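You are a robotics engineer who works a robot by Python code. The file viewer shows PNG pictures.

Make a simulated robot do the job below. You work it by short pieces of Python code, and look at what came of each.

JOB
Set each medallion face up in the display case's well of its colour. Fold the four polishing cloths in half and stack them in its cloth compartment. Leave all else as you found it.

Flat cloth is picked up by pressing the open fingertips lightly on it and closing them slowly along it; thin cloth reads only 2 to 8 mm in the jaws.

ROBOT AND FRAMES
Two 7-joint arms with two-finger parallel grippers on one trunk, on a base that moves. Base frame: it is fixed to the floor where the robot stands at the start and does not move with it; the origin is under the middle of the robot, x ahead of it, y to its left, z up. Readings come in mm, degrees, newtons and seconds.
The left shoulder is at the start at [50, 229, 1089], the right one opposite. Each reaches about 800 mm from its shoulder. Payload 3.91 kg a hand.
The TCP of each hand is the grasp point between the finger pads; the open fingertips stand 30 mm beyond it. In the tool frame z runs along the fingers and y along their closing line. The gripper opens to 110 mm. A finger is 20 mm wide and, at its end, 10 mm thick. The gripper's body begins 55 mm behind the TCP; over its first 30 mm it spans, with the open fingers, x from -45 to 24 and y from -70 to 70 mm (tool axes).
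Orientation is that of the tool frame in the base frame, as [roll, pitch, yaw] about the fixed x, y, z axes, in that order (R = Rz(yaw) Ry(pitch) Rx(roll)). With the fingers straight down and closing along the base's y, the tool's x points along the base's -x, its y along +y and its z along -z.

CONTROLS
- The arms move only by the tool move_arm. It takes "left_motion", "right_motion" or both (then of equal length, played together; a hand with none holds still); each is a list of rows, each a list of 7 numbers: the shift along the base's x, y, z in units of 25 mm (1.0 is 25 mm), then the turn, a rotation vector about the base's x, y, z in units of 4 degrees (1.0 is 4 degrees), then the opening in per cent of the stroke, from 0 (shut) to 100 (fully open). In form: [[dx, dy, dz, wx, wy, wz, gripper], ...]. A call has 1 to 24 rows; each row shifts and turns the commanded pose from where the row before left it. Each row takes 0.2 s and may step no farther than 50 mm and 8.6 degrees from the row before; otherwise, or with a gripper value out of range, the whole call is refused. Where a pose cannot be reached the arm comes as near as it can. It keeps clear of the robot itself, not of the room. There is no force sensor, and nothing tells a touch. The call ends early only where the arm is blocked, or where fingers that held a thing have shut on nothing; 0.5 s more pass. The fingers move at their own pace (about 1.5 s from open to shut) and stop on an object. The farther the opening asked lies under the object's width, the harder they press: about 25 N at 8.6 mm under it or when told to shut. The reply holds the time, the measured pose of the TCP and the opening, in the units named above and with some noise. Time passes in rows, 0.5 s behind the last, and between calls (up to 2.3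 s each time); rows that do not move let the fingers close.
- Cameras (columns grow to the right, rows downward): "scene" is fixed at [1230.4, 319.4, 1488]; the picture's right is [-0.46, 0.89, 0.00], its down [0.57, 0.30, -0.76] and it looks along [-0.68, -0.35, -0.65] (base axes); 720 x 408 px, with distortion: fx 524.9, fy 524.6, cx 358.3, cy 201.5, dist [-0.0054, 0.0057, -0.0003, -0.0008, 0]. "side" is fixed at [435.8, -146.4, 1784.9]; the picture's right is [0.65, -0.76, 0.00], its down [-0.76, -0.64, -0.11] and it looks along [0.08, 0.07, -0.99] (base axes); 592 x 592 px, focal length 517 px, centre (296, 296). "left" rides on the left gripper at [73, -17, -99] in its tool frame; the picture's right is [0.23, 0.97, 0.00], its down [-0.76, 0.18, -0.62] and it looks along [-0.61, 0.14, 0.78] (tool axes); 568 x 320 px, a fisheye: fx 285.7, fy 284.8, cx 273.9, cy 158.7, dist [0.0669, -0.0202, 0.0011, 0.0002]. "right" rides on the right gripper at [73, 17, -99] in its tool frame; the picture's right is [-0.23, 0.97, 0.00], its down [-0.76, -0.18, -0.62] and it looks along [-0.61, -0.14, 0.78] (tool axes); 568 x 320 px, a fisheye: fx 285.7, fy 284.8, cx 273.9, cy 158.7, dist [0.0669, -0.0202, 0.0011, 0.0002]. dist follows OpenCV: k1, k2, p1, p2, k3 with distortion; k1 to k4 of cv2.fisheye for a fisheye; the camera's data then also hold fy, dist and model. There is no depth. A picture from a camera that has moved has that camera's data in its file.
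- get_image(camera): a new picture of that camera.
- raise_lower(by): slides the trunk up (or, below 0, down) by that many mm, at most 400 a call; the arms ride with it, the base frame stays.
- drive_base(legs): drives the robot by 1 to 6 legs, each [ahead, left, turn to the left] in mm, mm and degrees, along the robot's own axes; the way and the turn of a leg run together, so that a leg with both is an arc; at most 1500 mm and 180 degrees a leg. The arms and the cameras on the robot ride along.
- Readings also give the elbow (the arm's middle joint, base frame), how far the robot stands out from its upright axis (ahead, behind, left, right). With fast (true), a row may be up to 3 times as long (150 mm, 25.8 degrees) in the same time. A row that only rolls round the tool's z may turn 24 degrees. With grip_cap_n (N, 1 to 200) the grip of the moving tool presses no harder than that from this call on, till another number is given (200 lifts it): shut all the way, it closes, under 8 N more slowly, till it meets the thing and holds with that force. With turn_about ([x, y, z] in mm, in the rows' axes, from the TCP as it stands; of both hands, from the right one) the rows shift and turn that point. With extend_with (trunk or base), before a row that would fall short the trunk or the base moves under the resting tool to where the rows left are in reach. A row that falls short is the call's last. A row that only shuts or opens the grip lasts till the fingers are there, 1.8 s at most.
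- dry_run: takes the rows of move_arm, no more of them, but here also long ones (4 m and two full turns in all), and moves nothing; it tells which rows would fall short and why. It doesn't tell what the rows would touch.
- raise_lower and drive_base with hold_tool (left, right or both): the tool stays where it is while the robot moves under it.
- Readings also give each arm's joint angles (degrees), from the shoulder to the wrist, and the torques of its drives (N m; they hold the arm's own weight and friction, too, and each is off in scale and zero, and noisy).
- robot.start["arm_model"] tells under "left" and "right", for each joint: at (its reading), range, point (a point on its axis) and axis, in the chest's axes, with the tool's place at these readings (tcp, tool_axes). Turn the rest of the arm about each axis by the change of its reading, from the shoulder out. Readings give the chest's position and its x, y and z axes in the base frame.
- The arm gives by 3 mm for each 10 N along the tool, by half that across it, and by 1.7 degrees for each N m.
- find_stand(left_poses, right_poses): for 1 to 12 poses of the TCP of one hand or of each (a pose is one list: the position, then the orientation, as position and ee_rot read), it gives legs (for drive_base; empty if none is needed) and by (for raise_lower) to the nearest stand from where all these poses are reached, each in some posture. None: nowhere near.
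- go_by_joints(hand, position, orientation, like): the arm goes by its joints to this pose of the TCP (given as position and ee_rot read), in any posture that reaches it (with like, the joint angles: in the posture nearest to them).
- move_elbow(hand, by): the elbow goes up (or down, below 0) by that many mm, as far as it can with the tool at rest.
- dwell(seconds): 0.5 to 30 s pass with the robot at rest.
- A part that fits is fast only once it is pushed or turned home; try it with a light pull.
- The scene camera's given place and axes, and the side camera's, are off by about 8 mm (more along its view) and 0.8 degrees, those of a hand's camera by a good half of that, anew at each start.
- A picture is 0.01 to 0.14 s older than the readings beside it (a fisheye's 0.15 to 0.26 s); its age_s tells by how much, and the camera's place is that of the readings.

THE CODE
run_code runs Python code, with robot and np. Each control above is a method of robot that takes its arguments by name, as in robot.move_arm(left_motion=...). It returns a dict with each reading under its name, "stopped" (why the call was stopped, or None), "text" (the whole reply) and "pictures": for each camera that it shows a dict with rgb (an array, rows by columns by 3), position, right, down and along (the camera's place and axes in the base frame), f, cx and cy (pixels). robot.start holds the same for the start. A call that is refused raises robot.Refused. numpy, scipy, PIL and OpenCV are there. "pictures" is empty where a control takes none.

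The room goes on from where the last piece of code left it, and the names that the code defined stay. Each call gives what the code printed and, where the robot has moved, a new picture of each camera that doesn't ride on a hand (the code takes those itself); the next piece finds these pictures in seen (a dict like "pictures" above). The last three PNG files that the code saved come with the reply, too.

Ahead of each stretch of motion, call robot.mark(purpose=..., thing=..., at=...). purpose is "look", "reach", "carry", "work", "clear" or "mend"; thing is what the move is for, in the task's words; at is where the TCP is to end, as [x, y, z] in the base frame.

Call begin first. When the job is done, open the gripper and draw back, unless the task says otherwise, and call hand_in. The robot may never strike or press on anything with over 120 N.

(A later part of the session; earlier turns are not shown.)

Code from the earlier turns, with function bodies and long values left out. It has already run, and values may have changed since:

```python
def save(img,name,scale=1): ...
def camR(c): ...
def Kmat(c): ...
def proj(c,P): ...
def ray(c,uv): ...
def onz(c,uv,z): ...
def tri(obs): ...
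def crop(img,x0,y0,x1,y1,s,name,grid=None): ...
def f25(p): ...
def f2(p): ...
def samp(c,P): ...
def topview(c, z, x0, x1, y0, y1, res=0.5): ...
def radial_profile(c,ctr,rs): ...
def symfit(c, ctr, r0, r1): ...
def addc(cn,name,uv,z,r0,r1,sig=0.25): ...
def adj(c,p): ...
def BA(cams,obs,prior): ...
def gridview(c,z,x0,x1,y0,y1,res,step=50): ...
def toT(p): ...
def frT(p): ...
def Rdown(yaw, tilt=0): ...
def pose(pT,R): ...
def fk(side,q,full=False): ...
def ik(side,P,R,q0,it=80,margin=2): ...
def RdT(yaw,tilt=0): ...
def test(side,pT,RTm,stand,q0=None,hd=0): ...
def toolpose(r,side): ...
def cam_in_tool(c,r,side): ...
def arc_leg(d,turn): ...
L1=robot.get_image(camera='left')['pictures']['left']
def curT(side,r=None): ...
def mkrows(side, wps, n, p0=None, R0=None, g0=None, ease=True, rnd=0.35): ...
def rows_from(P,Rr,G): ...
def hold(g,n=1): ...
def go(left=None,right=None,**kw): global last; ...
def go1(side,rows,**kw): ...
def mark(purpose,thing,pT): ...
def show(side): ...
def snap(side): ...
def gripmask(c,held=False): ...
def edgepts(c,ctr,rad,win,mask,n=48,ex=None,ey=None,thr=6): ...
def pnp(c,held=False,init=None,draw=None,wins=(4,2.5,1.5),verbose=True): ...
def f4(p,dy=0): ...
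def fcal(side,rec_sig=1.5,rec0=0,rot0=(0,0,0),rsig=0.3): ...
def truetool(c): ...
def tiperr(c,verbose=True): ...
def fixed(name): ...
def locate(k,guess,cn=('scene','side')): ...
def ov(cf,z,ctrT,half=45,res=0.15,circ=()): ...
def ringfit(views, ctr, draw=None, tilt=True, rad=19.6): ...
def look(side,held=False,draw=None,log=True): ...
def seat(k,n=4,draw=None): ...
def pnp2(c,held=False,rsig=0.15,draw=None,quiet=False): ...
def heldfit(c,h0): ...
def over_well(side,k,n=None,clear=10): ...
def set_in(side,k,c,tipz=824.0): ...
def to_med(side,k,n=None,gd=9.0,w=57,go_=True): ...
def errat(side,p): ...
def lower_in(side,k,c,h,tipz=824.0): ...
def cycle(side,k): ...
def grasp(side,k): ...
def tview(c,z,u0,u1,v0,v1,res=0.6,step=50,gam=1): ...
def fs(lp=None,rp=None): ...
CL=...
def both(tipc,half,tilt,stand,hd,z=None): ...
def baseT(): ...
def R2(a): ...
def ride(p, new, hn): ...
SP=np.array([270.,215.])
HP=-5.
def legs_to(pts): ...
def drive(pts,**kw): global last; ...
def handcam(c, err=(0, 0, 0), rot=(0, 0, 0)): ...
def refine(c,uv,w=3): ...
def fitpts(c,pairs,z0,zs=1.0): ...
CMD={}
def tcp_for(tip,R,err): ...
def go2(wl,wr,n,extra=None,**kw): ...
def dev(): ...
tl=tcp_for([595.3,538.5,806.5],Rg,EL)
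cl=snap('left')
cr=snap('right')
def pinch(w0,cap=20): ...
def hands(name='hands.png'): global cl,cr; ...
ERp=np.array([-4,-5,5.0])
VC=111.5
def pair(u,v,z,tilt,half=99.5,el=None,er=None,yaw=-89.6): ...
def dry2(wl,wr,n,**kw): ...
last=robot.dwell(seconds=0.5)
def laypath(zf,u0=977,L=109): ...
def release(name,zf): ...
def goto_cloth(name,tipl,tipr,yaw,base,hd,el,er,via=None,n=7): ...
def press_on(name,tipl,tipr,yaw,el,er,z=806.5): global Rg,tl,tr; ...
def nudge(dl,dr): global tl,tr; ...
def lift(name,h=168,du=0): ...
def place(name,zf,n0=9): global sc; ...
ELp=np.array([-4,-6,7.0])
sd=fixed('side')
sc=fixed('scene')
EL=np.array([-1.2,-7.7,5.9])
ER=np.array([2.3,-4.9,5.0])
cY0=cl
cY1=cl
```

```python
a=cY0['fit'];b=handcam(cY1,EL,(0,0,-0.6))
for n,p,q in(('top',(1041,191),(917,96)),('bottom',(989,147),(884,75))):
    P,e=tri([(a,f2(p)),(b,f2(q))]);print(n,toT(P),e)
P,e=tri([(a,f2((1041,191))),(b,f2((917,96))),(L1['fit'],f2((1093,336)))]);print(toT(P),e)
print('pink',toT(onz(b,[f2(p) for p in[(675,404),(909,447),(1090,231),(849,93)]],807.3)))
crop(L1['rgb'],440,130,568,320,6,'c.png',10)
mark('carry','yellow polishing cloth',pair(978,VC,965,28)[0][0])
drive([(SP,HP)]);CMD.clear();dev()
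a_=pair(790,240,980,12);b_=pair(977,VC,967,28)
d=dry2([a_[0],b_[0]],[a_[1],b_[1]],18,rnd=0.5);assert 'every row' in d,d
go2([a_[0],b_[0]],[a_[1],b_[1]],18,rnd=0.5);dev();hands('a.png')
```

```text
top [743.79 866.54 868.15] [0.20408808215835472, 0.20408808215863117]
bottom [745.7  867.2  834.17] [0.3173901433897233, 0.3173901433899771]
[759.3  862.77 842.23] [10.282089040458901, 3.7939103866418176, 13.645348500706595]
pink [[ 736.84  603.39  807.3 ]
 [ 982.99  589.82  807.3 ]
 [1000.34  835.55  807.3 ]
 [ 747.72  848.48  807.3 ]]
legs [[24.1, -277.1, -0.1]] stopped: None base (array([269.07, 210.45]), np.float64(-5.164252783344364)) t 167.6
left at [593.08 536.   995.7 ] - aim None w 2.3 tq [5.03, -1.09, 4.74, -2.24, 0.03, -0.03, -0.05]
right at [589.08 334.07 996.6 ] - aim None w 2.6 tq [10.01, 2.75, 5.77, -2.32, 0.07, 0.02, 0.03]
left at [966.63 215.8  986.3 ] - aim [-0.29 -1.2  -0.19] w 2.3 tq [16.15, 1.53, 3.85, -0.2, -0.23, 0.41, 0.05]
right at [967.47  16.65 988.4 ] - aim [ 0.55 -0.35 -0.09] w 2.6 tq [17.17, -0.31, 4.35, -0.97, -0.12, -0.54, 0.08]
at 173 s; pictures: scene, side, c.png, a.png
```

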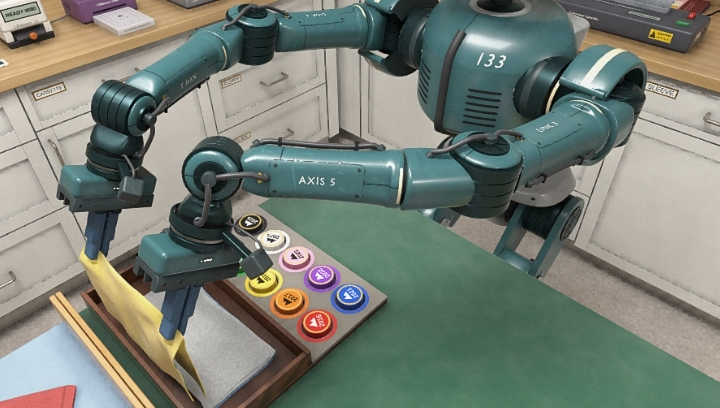

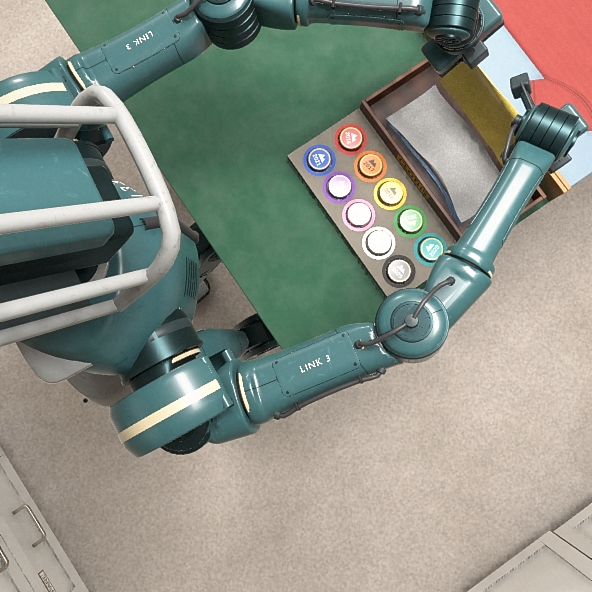

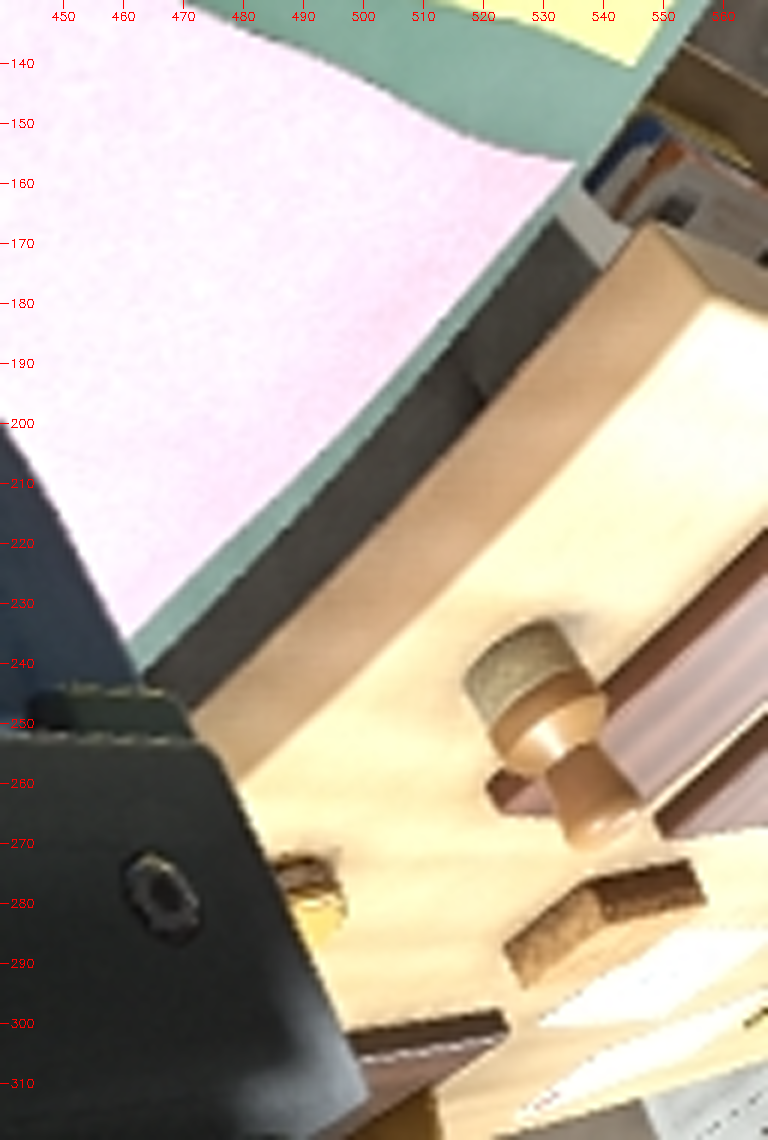

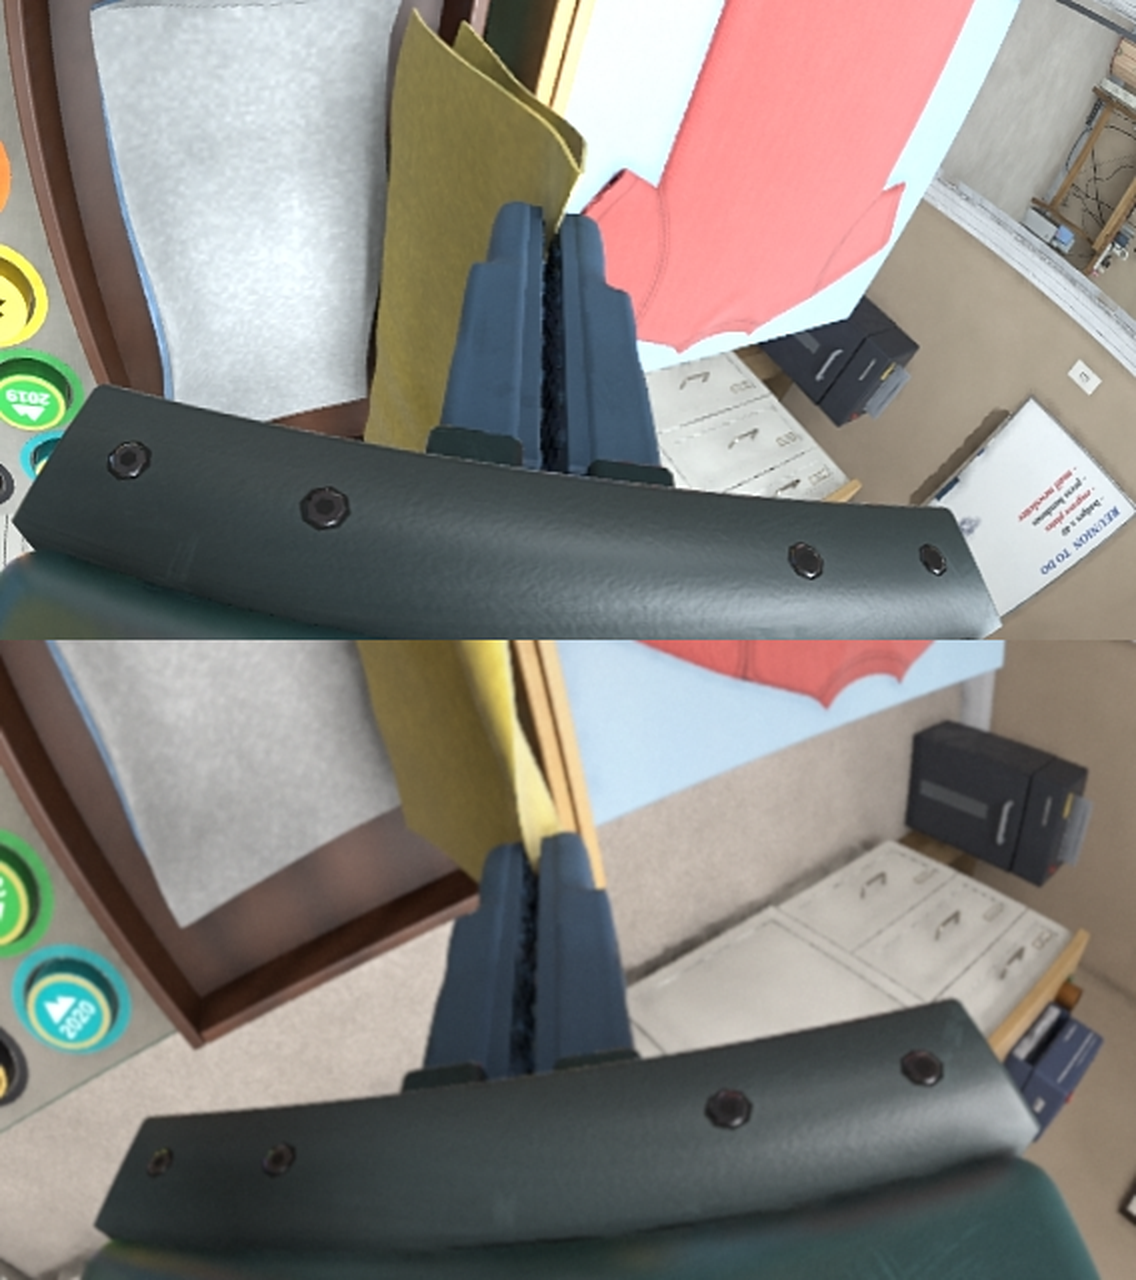

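```python
def laypath(zf,u0,zend,L=109):
    pts=[(u0+1,zf+L+20,28),(u0-2,zf+L+2,28),(u0-22,zf+L-9,28),(u0-44,zf+81,27),(u0-68,zf+57,26),(u0-90,(zf+57+zend)/2-3,25),(u0-107,zend,24)]
    W_=[pair(u,VC,z,t) for u,z,t in pts];return [w[0] for w in W_],[w[1] for w in W_]
wl,wr=laypath(822.5,970,843);d=dry2(wl,wr,18,rnd=0.5);assert 'every row' in d,d
mark('carry','yellow polishing cloth',wl[-1][0])
go2(wl,wr,18,rnd=0.5);dev();hands()
sc=fixed('scene');crop(sc['rgb'],40,150,400,408,3.5,'b.png')
```

```text
left at [854.36 216.47 863.2 ] - aim [-0.43 -0.53 -0.21] w 2.3 tq [14.06, 1.29, 5.4, -0.23, -0.17, 0.06, -0.02]
right at [855.18  16.28 865.1 ] - aim [ 0.38 -0.72 -0.31] w 2.6 tq [13.72, -0.8, 6.07, -1.32, -0.19, -0.19, 0.12]
at 177 s; pictures: scene, side, hands.png, b.png
```

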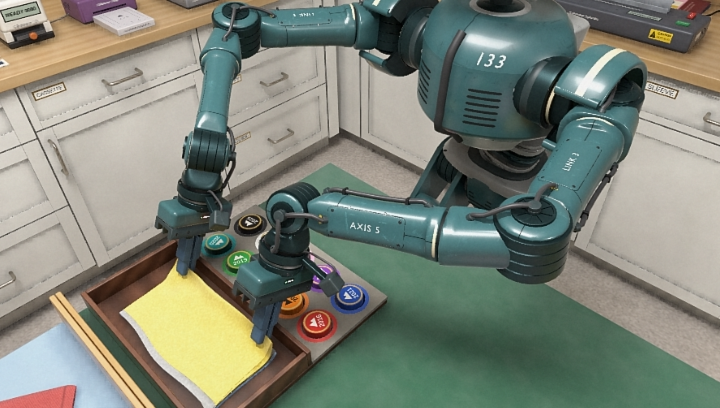

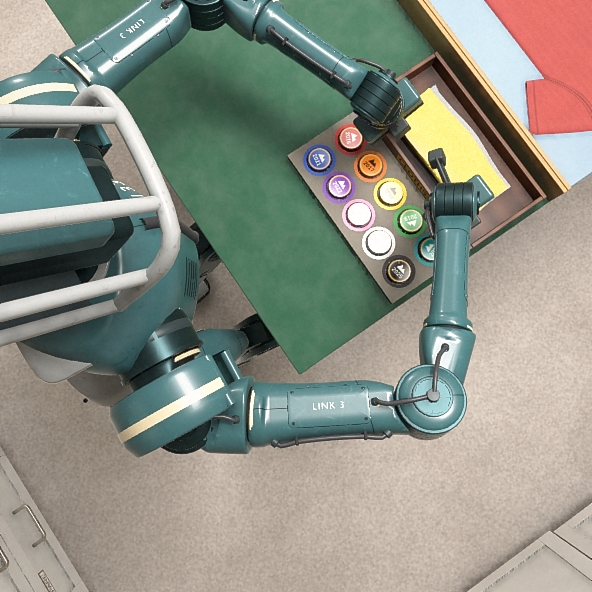

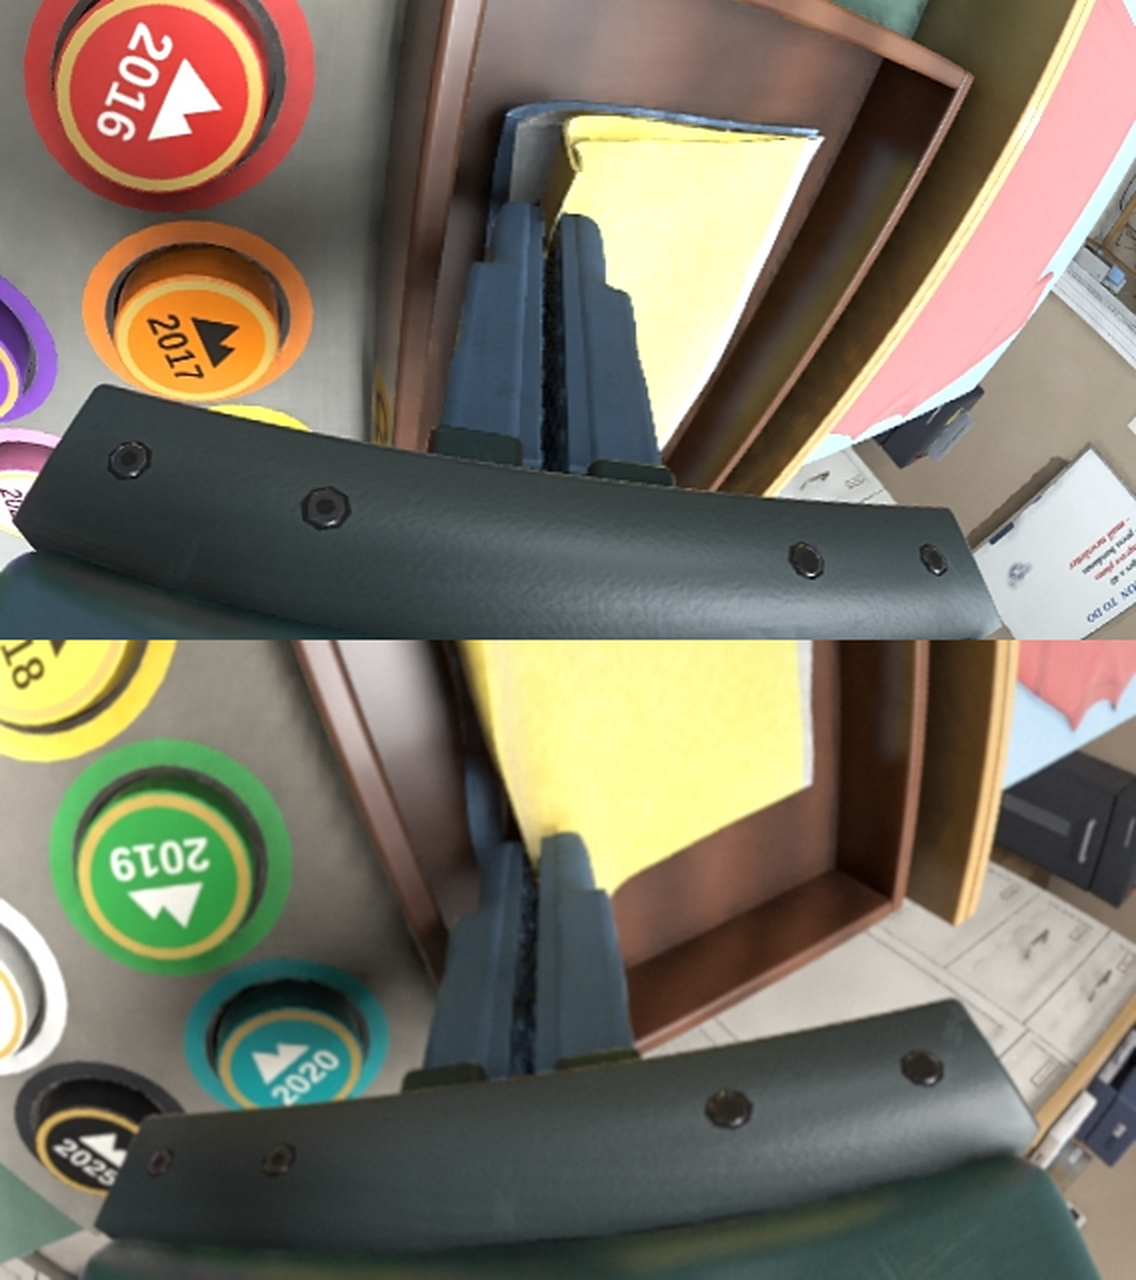

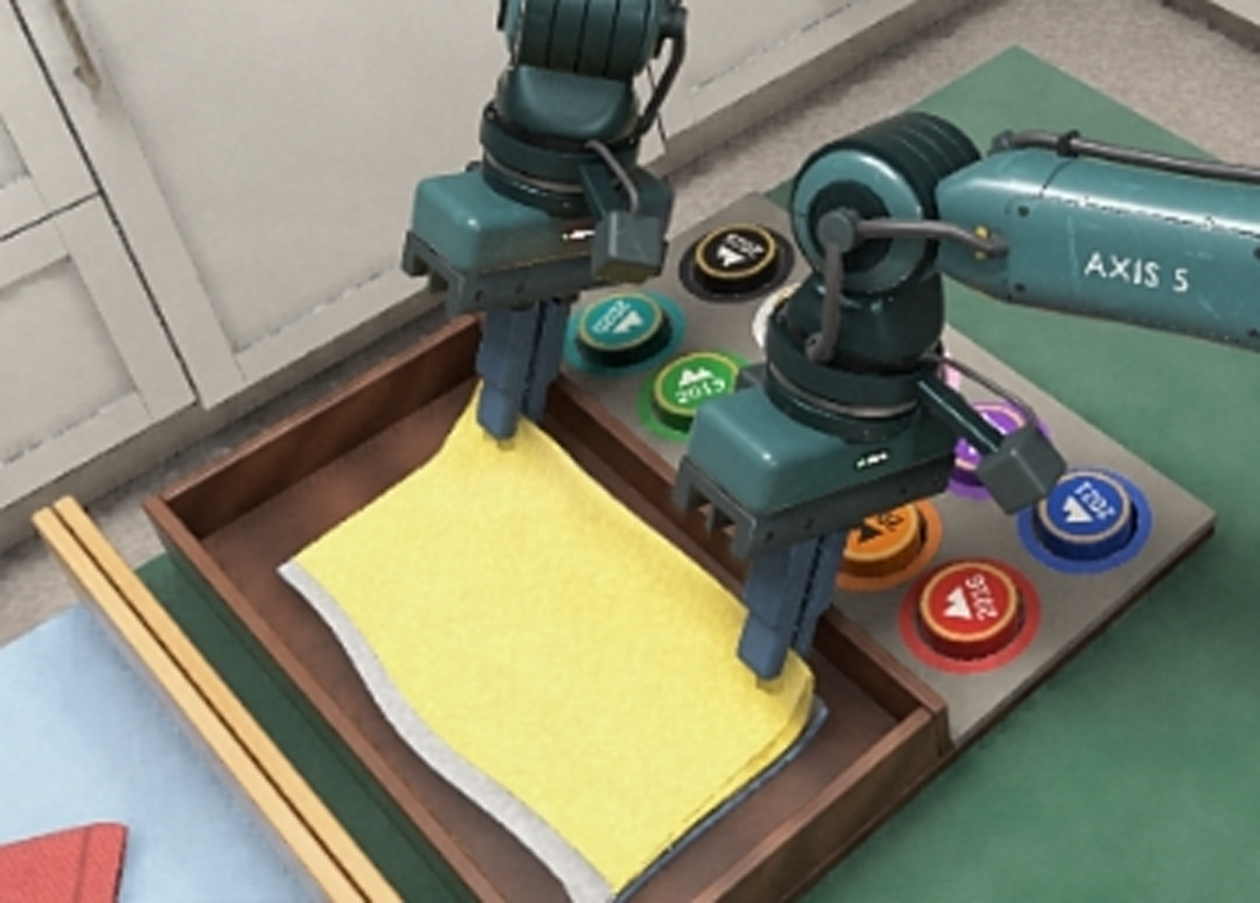

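```python
release('yellow polishing cloth',822.5);hands('a.png')
print('bench corner on L1',toT(onz(L1['fit'],[(557,179.5)],868)))
print('brush base',toT(onz(L1['fit'],[(526,238),(517,243),(531,233.5),(535,240)],868)),'small thing',toT(onz(L1['fit'],[(490,273)],868)))
B=toT(onz(L1['fit'],[(526.5,240)],868))[0]
for h in(40,60,80,100):print(h,proj(L1['fit'],frT(B+[0,0,h])))
print(both([872,712,807],100,0,[270,590,1089],5));print(both([872,712,975],100,0,[270,590,1089],5))
print(both([872,712,807],100,0,[270,575,1089],7));print(both([872,712,975],100,0,[270,575,1089],7))
print(fs([pose([876,817,835],Rdown(-93))],[pose([866,617,835],Rdown(-93))]))
```

```text
left at [840.87 216.92 933.3 ] - aim [ 0.07 -0.08 -0.11] w 46.5 tq [14.4, 0.45, 5.63, -1.0, -0.23, 0.08, 0.0]
right at [841.04  16.03 935.4 ] - aim [ 0.24 -0.97 -0.01] w 49.2 tq [13.61, -0.66, 6.65, -1.55, -0.15, -0.34, 0.04]
bench corner on L1 [[747.57 851.49 868.  ]]
brush base [[890.89 931.27 868.  ]
 [907.63 916.91 868.  ]
 [876.76 932.75 868.  ]
 [894.88 976.92 868.  ]] small thing [[1016.6   944.13  868.  ]]
40 [[535.63 255.58]]
60 [[540.21 263.71]]
80 [[544.76 272.05]]
100 [[549.29 280.6 ]]
left [ 86  16 -97  44  93 -82 -67] e=0 | right [  87   -4 -104   34  -80   80  -48] e=0
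left [101  15 -93  41  97 -98 -68] e=0 | right [103  -5 -99  30 -75  96 -50] e=0
left [ 85  13 -96  39  93 -82 -71] e=0 | right [  87   -3 -104   35  -80   80  -46] e=0
left [101  11 -93  36  97 -98 -72] e=0 | right [103  -4 -99  31 -75  96 -48] e=0
None
at 179 s; pictures: scene, side, a.png
```

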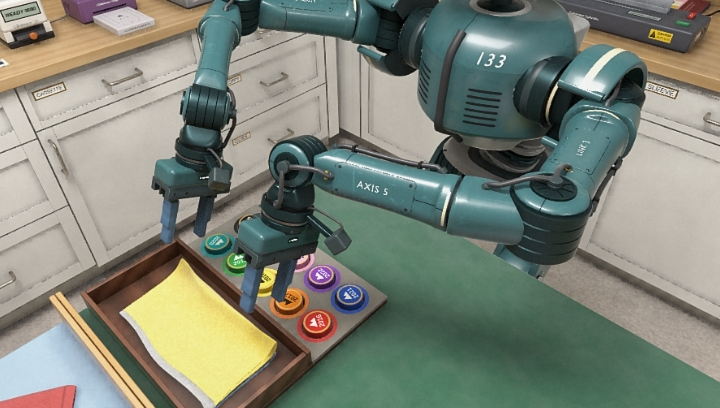

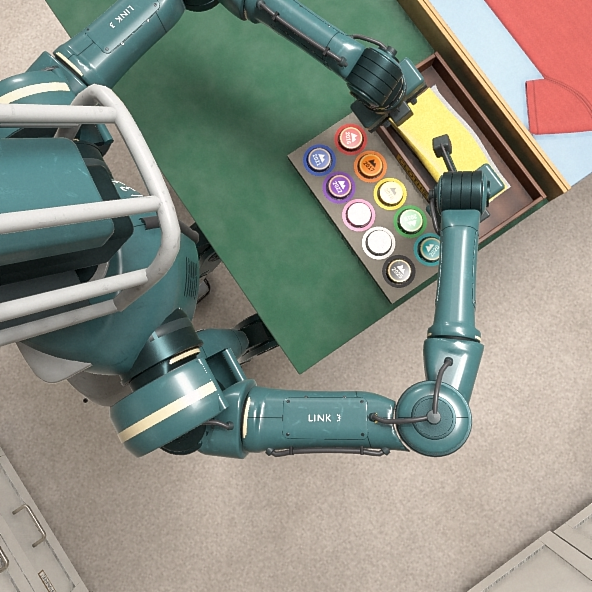

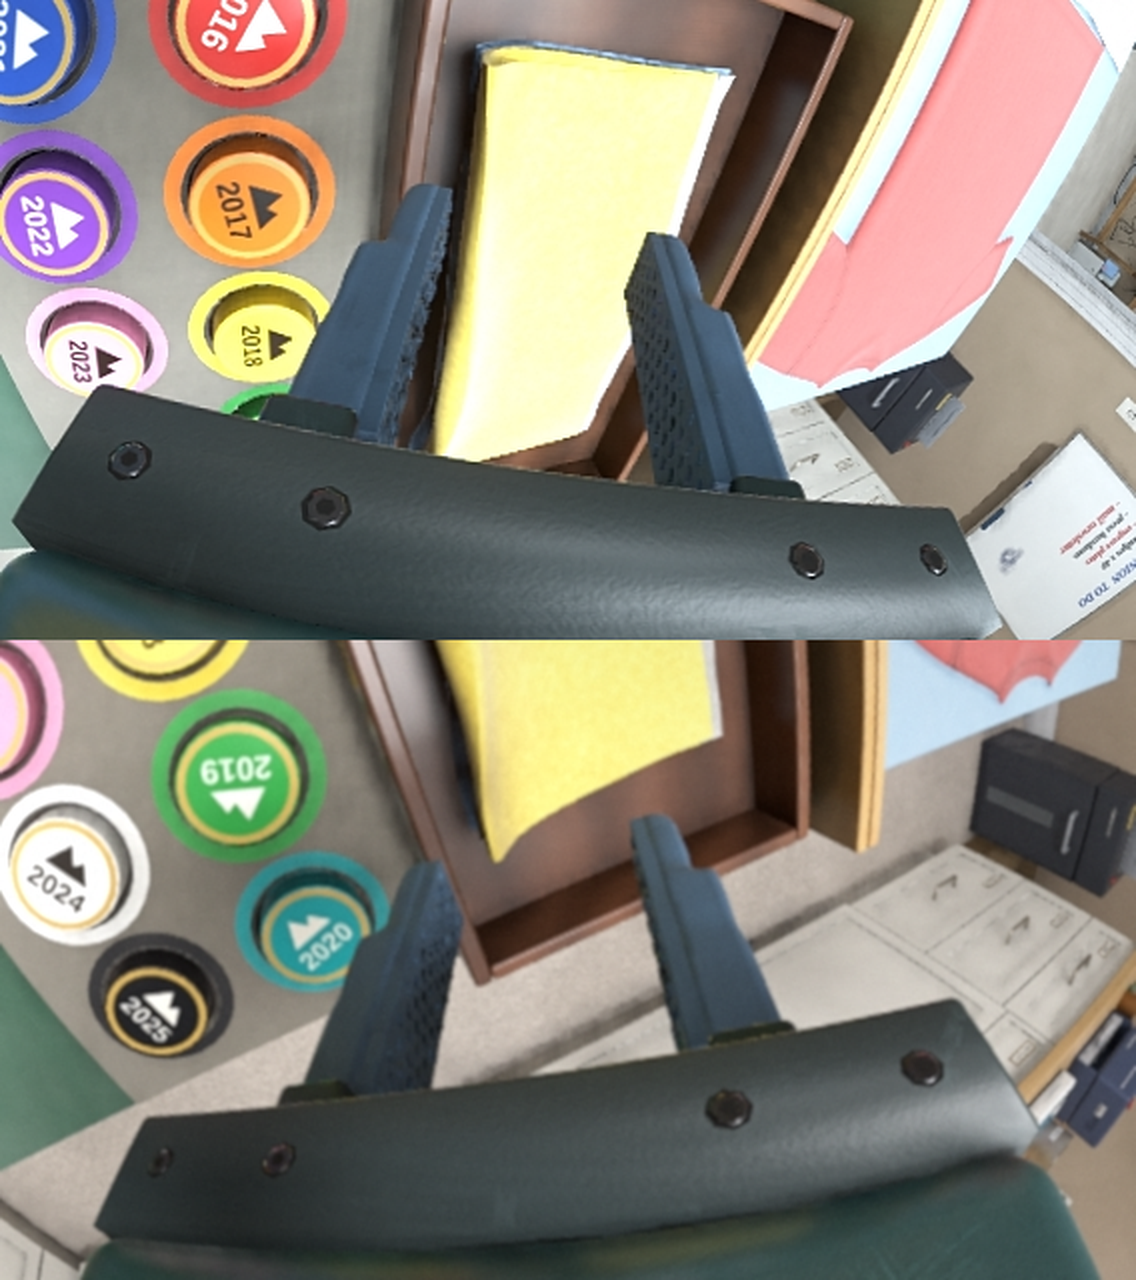

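```python
b=handcam(cY1,EL,(0,0,-0.6))
print(toT(onz(b,[f2((1130,92)),f2((1135,70)),f2((1135,115)),f2((917,96)),f2((1135,222))],868)))
crop(cY1['rgb'],420,0,568,140,7,'a.png',10)
save(np.hstack([tview(b,868,700,1060,780,1060,0.6),tview(L1['fit'],868,700,1060,780,1060,0.6)]),'b.png')
sd=fixed('side');sc=fixed('scene')
save(np.vstack([tview(sc,826,820,1000,-90,320,0.4,step=50),tview(sd,826,820,1000,-90,320,0.4,step=50)]),'c.png')
```

```text
[[876.63 926.14 868.  ]
 [872.09 937.75 868.  ]
 [890.65 917.82 868.  ]
 [743.93 866.73 868.  ]
 [949.25 865.64 868.  ]]
at 179 s; pictures: a.png, b.png, c.png
```

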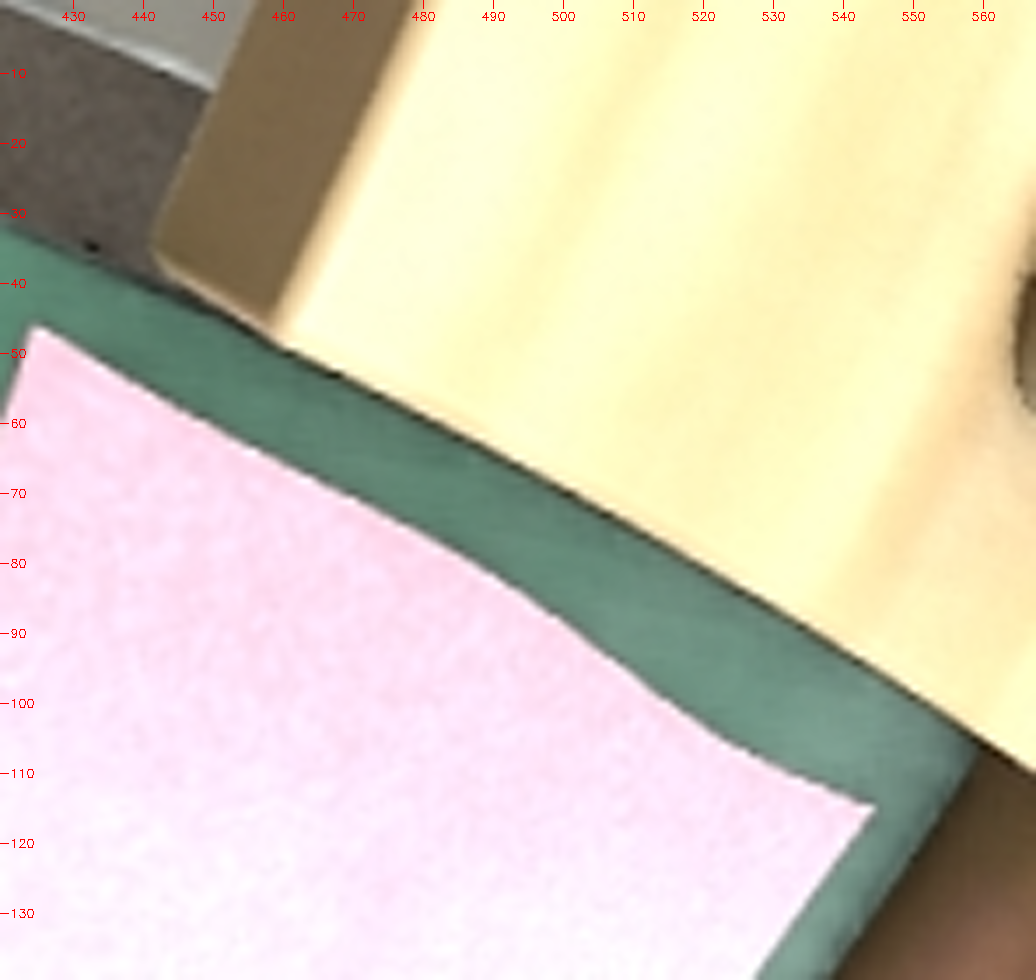

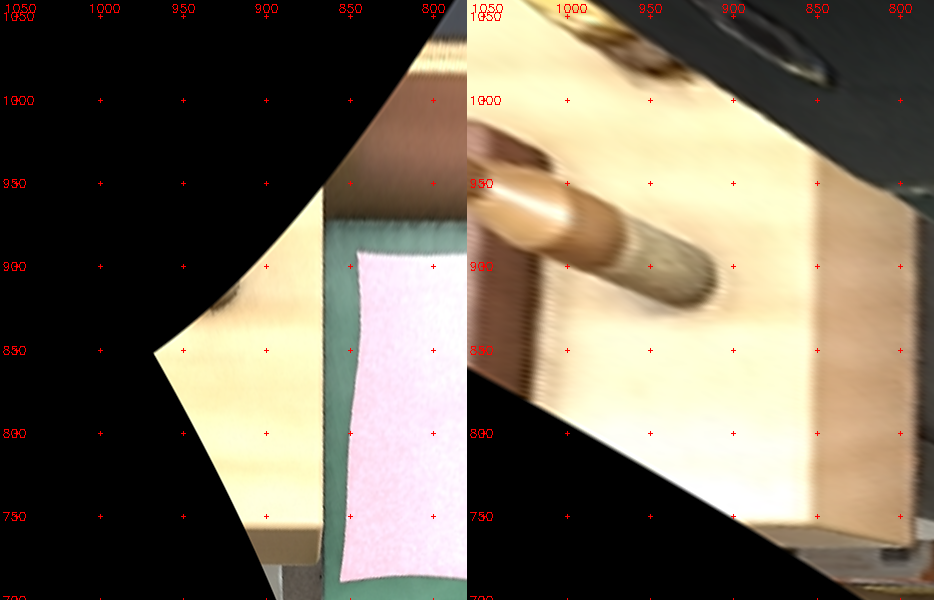

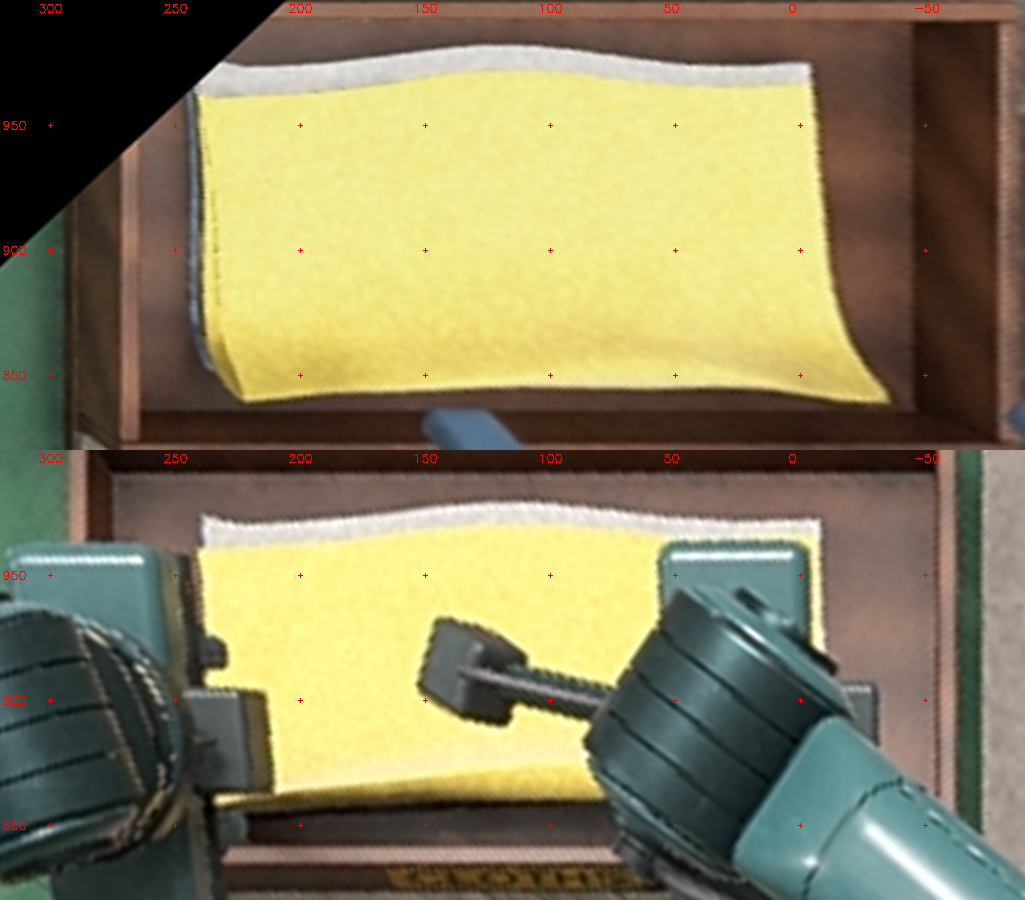

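```python
R_=handcam(cr,ERp,(0,0,-0.4));L_=handcam(cl,ELp,(0,0,-0.5))
u=proj(sc,frT([840,-36,826]))[0];print(u)
P,e=tri([(sc,u),(R_,f2((497,862-640)))]);print('right fold corner',toT(P),e)
u=proj(sc,frT([840,222,826]))[0]
P,e=tri([(sc,u),(L_,f2((486,62)))]);print('left fold corner',toT(P),e)
crop(sc['rgb'],110,235,300,408,6,'a.png')
crop(cr['rgb'],180,0,400,180,5,'b.png');crop((255*(cl['rgb']/255.)**1.5).astype(np.uint8),190,0,400,240,4.5,'c.png')
```

```text
[181.31 257.4 ]
right fold corner [850.38 -11.78 851.53] [1.342320030022558, 1.3423200300225158]
left fold corner [849.68 237.39 850.98] [0.15252525295569563, 0.15252525295568592]
at 179 s; pictures: a.png, b.png, c.png
```

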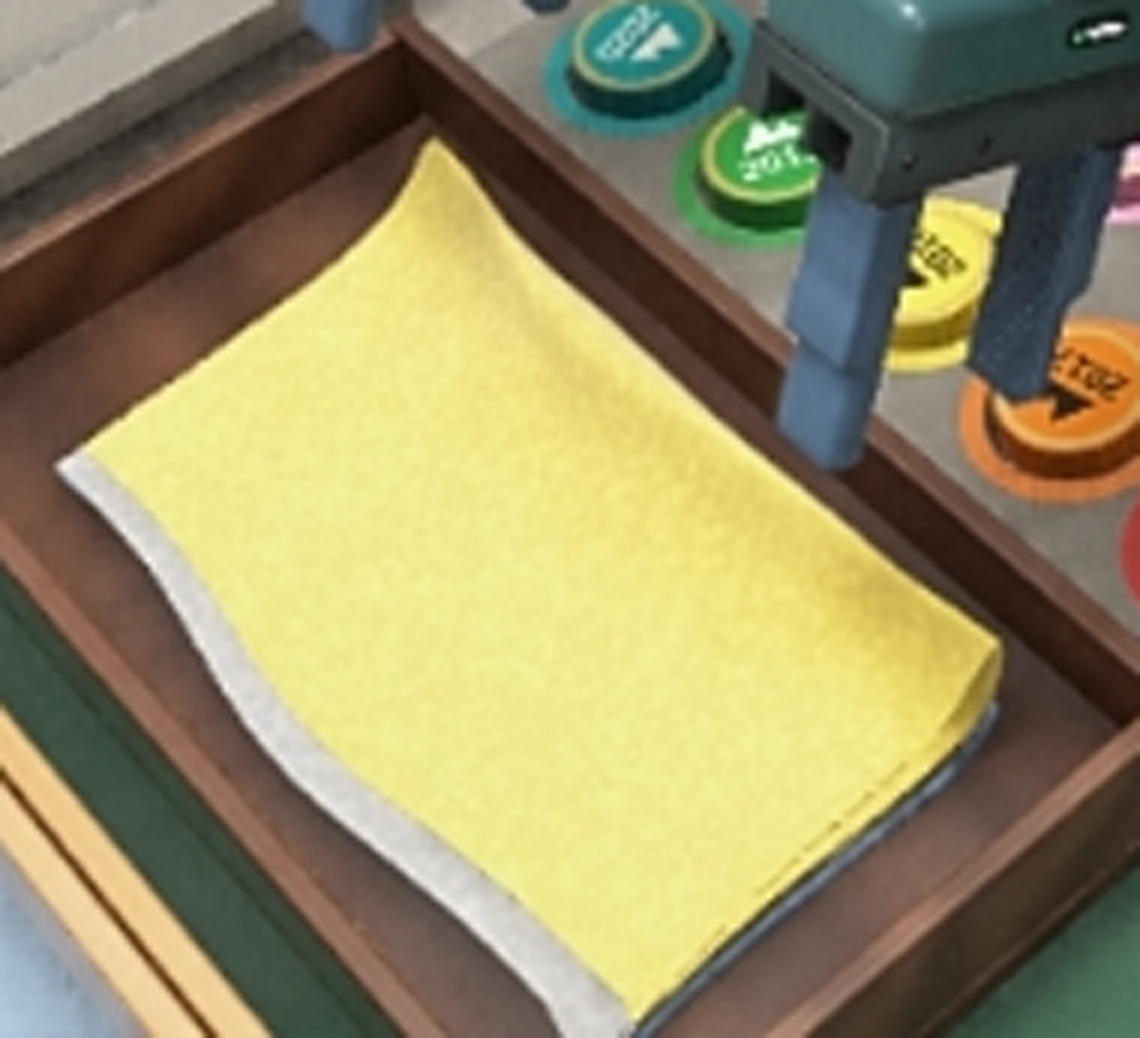

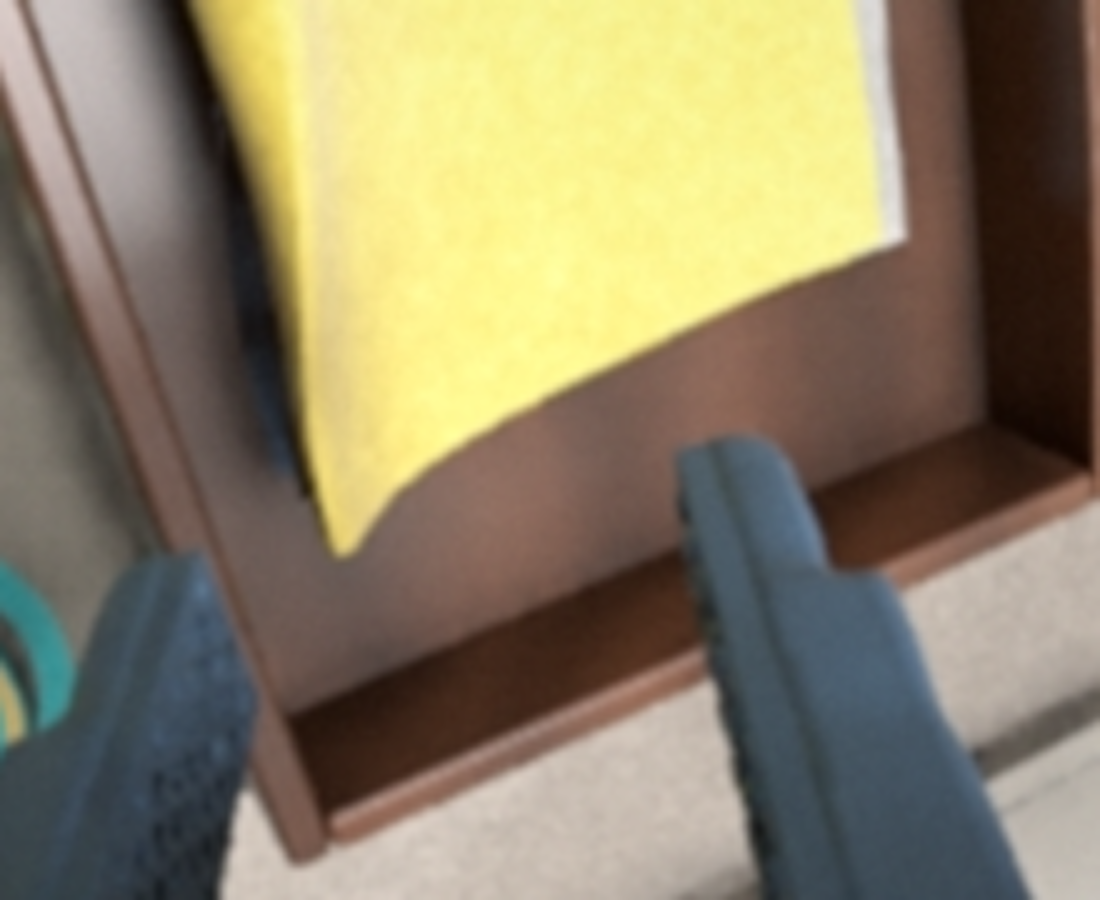

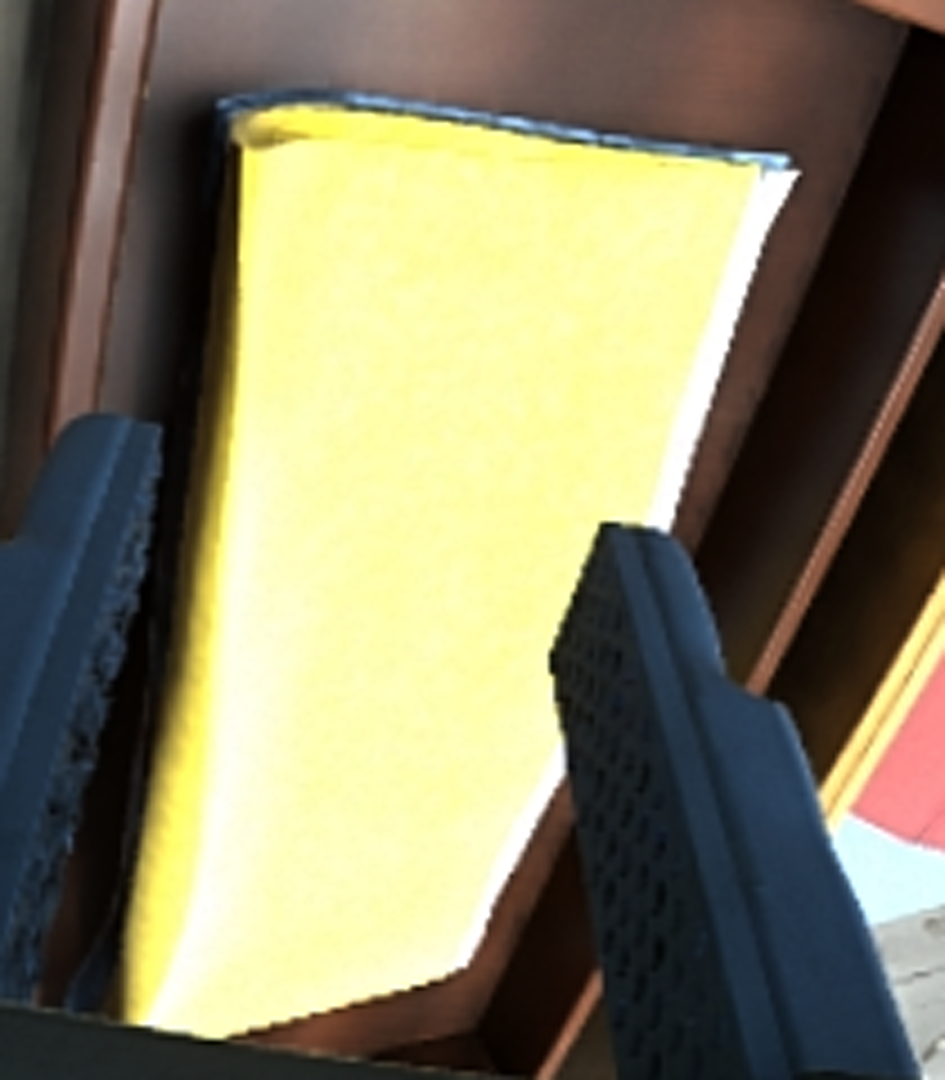

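```python
def withg(w,g): return (w[0],w[1],g)
a_=pair(858,VC,868,0,half=92);b_=pair(858,VC,826,0,half=92)
wl=[withg(a_[0],4),withg(b_[0],4)];wr=[withg(a_[1],4),withg(b_[1],4)]
d=dry2(wl,wr,10);assert 'every row' in d,d
mark('work','yellow polishing cloth',b_[0][0])
go2(wl,wr,10);dev();hands('a.png')
sc=fixed('scene');crop(sc['rgb'],110,235,300,408,6,'b.png')
```

```text
left at [861.73 209.26 849.3 ] - aim [-0.27 -0.24  0.3 ] w 4.6 tq [14.39, -0.15, 4.07, 0.33, 0.08, 0.1, 0.04]
right at [862.24  23.81 851.6 ] - aim [ 0.24 -0.69  0.6 ] w 4.0 tq [15.09, -0.21, 4.41, -0.72, 0.1, -0.24, 0.07]
at 182 s; pictures: scene, side, a.png, b.png
```

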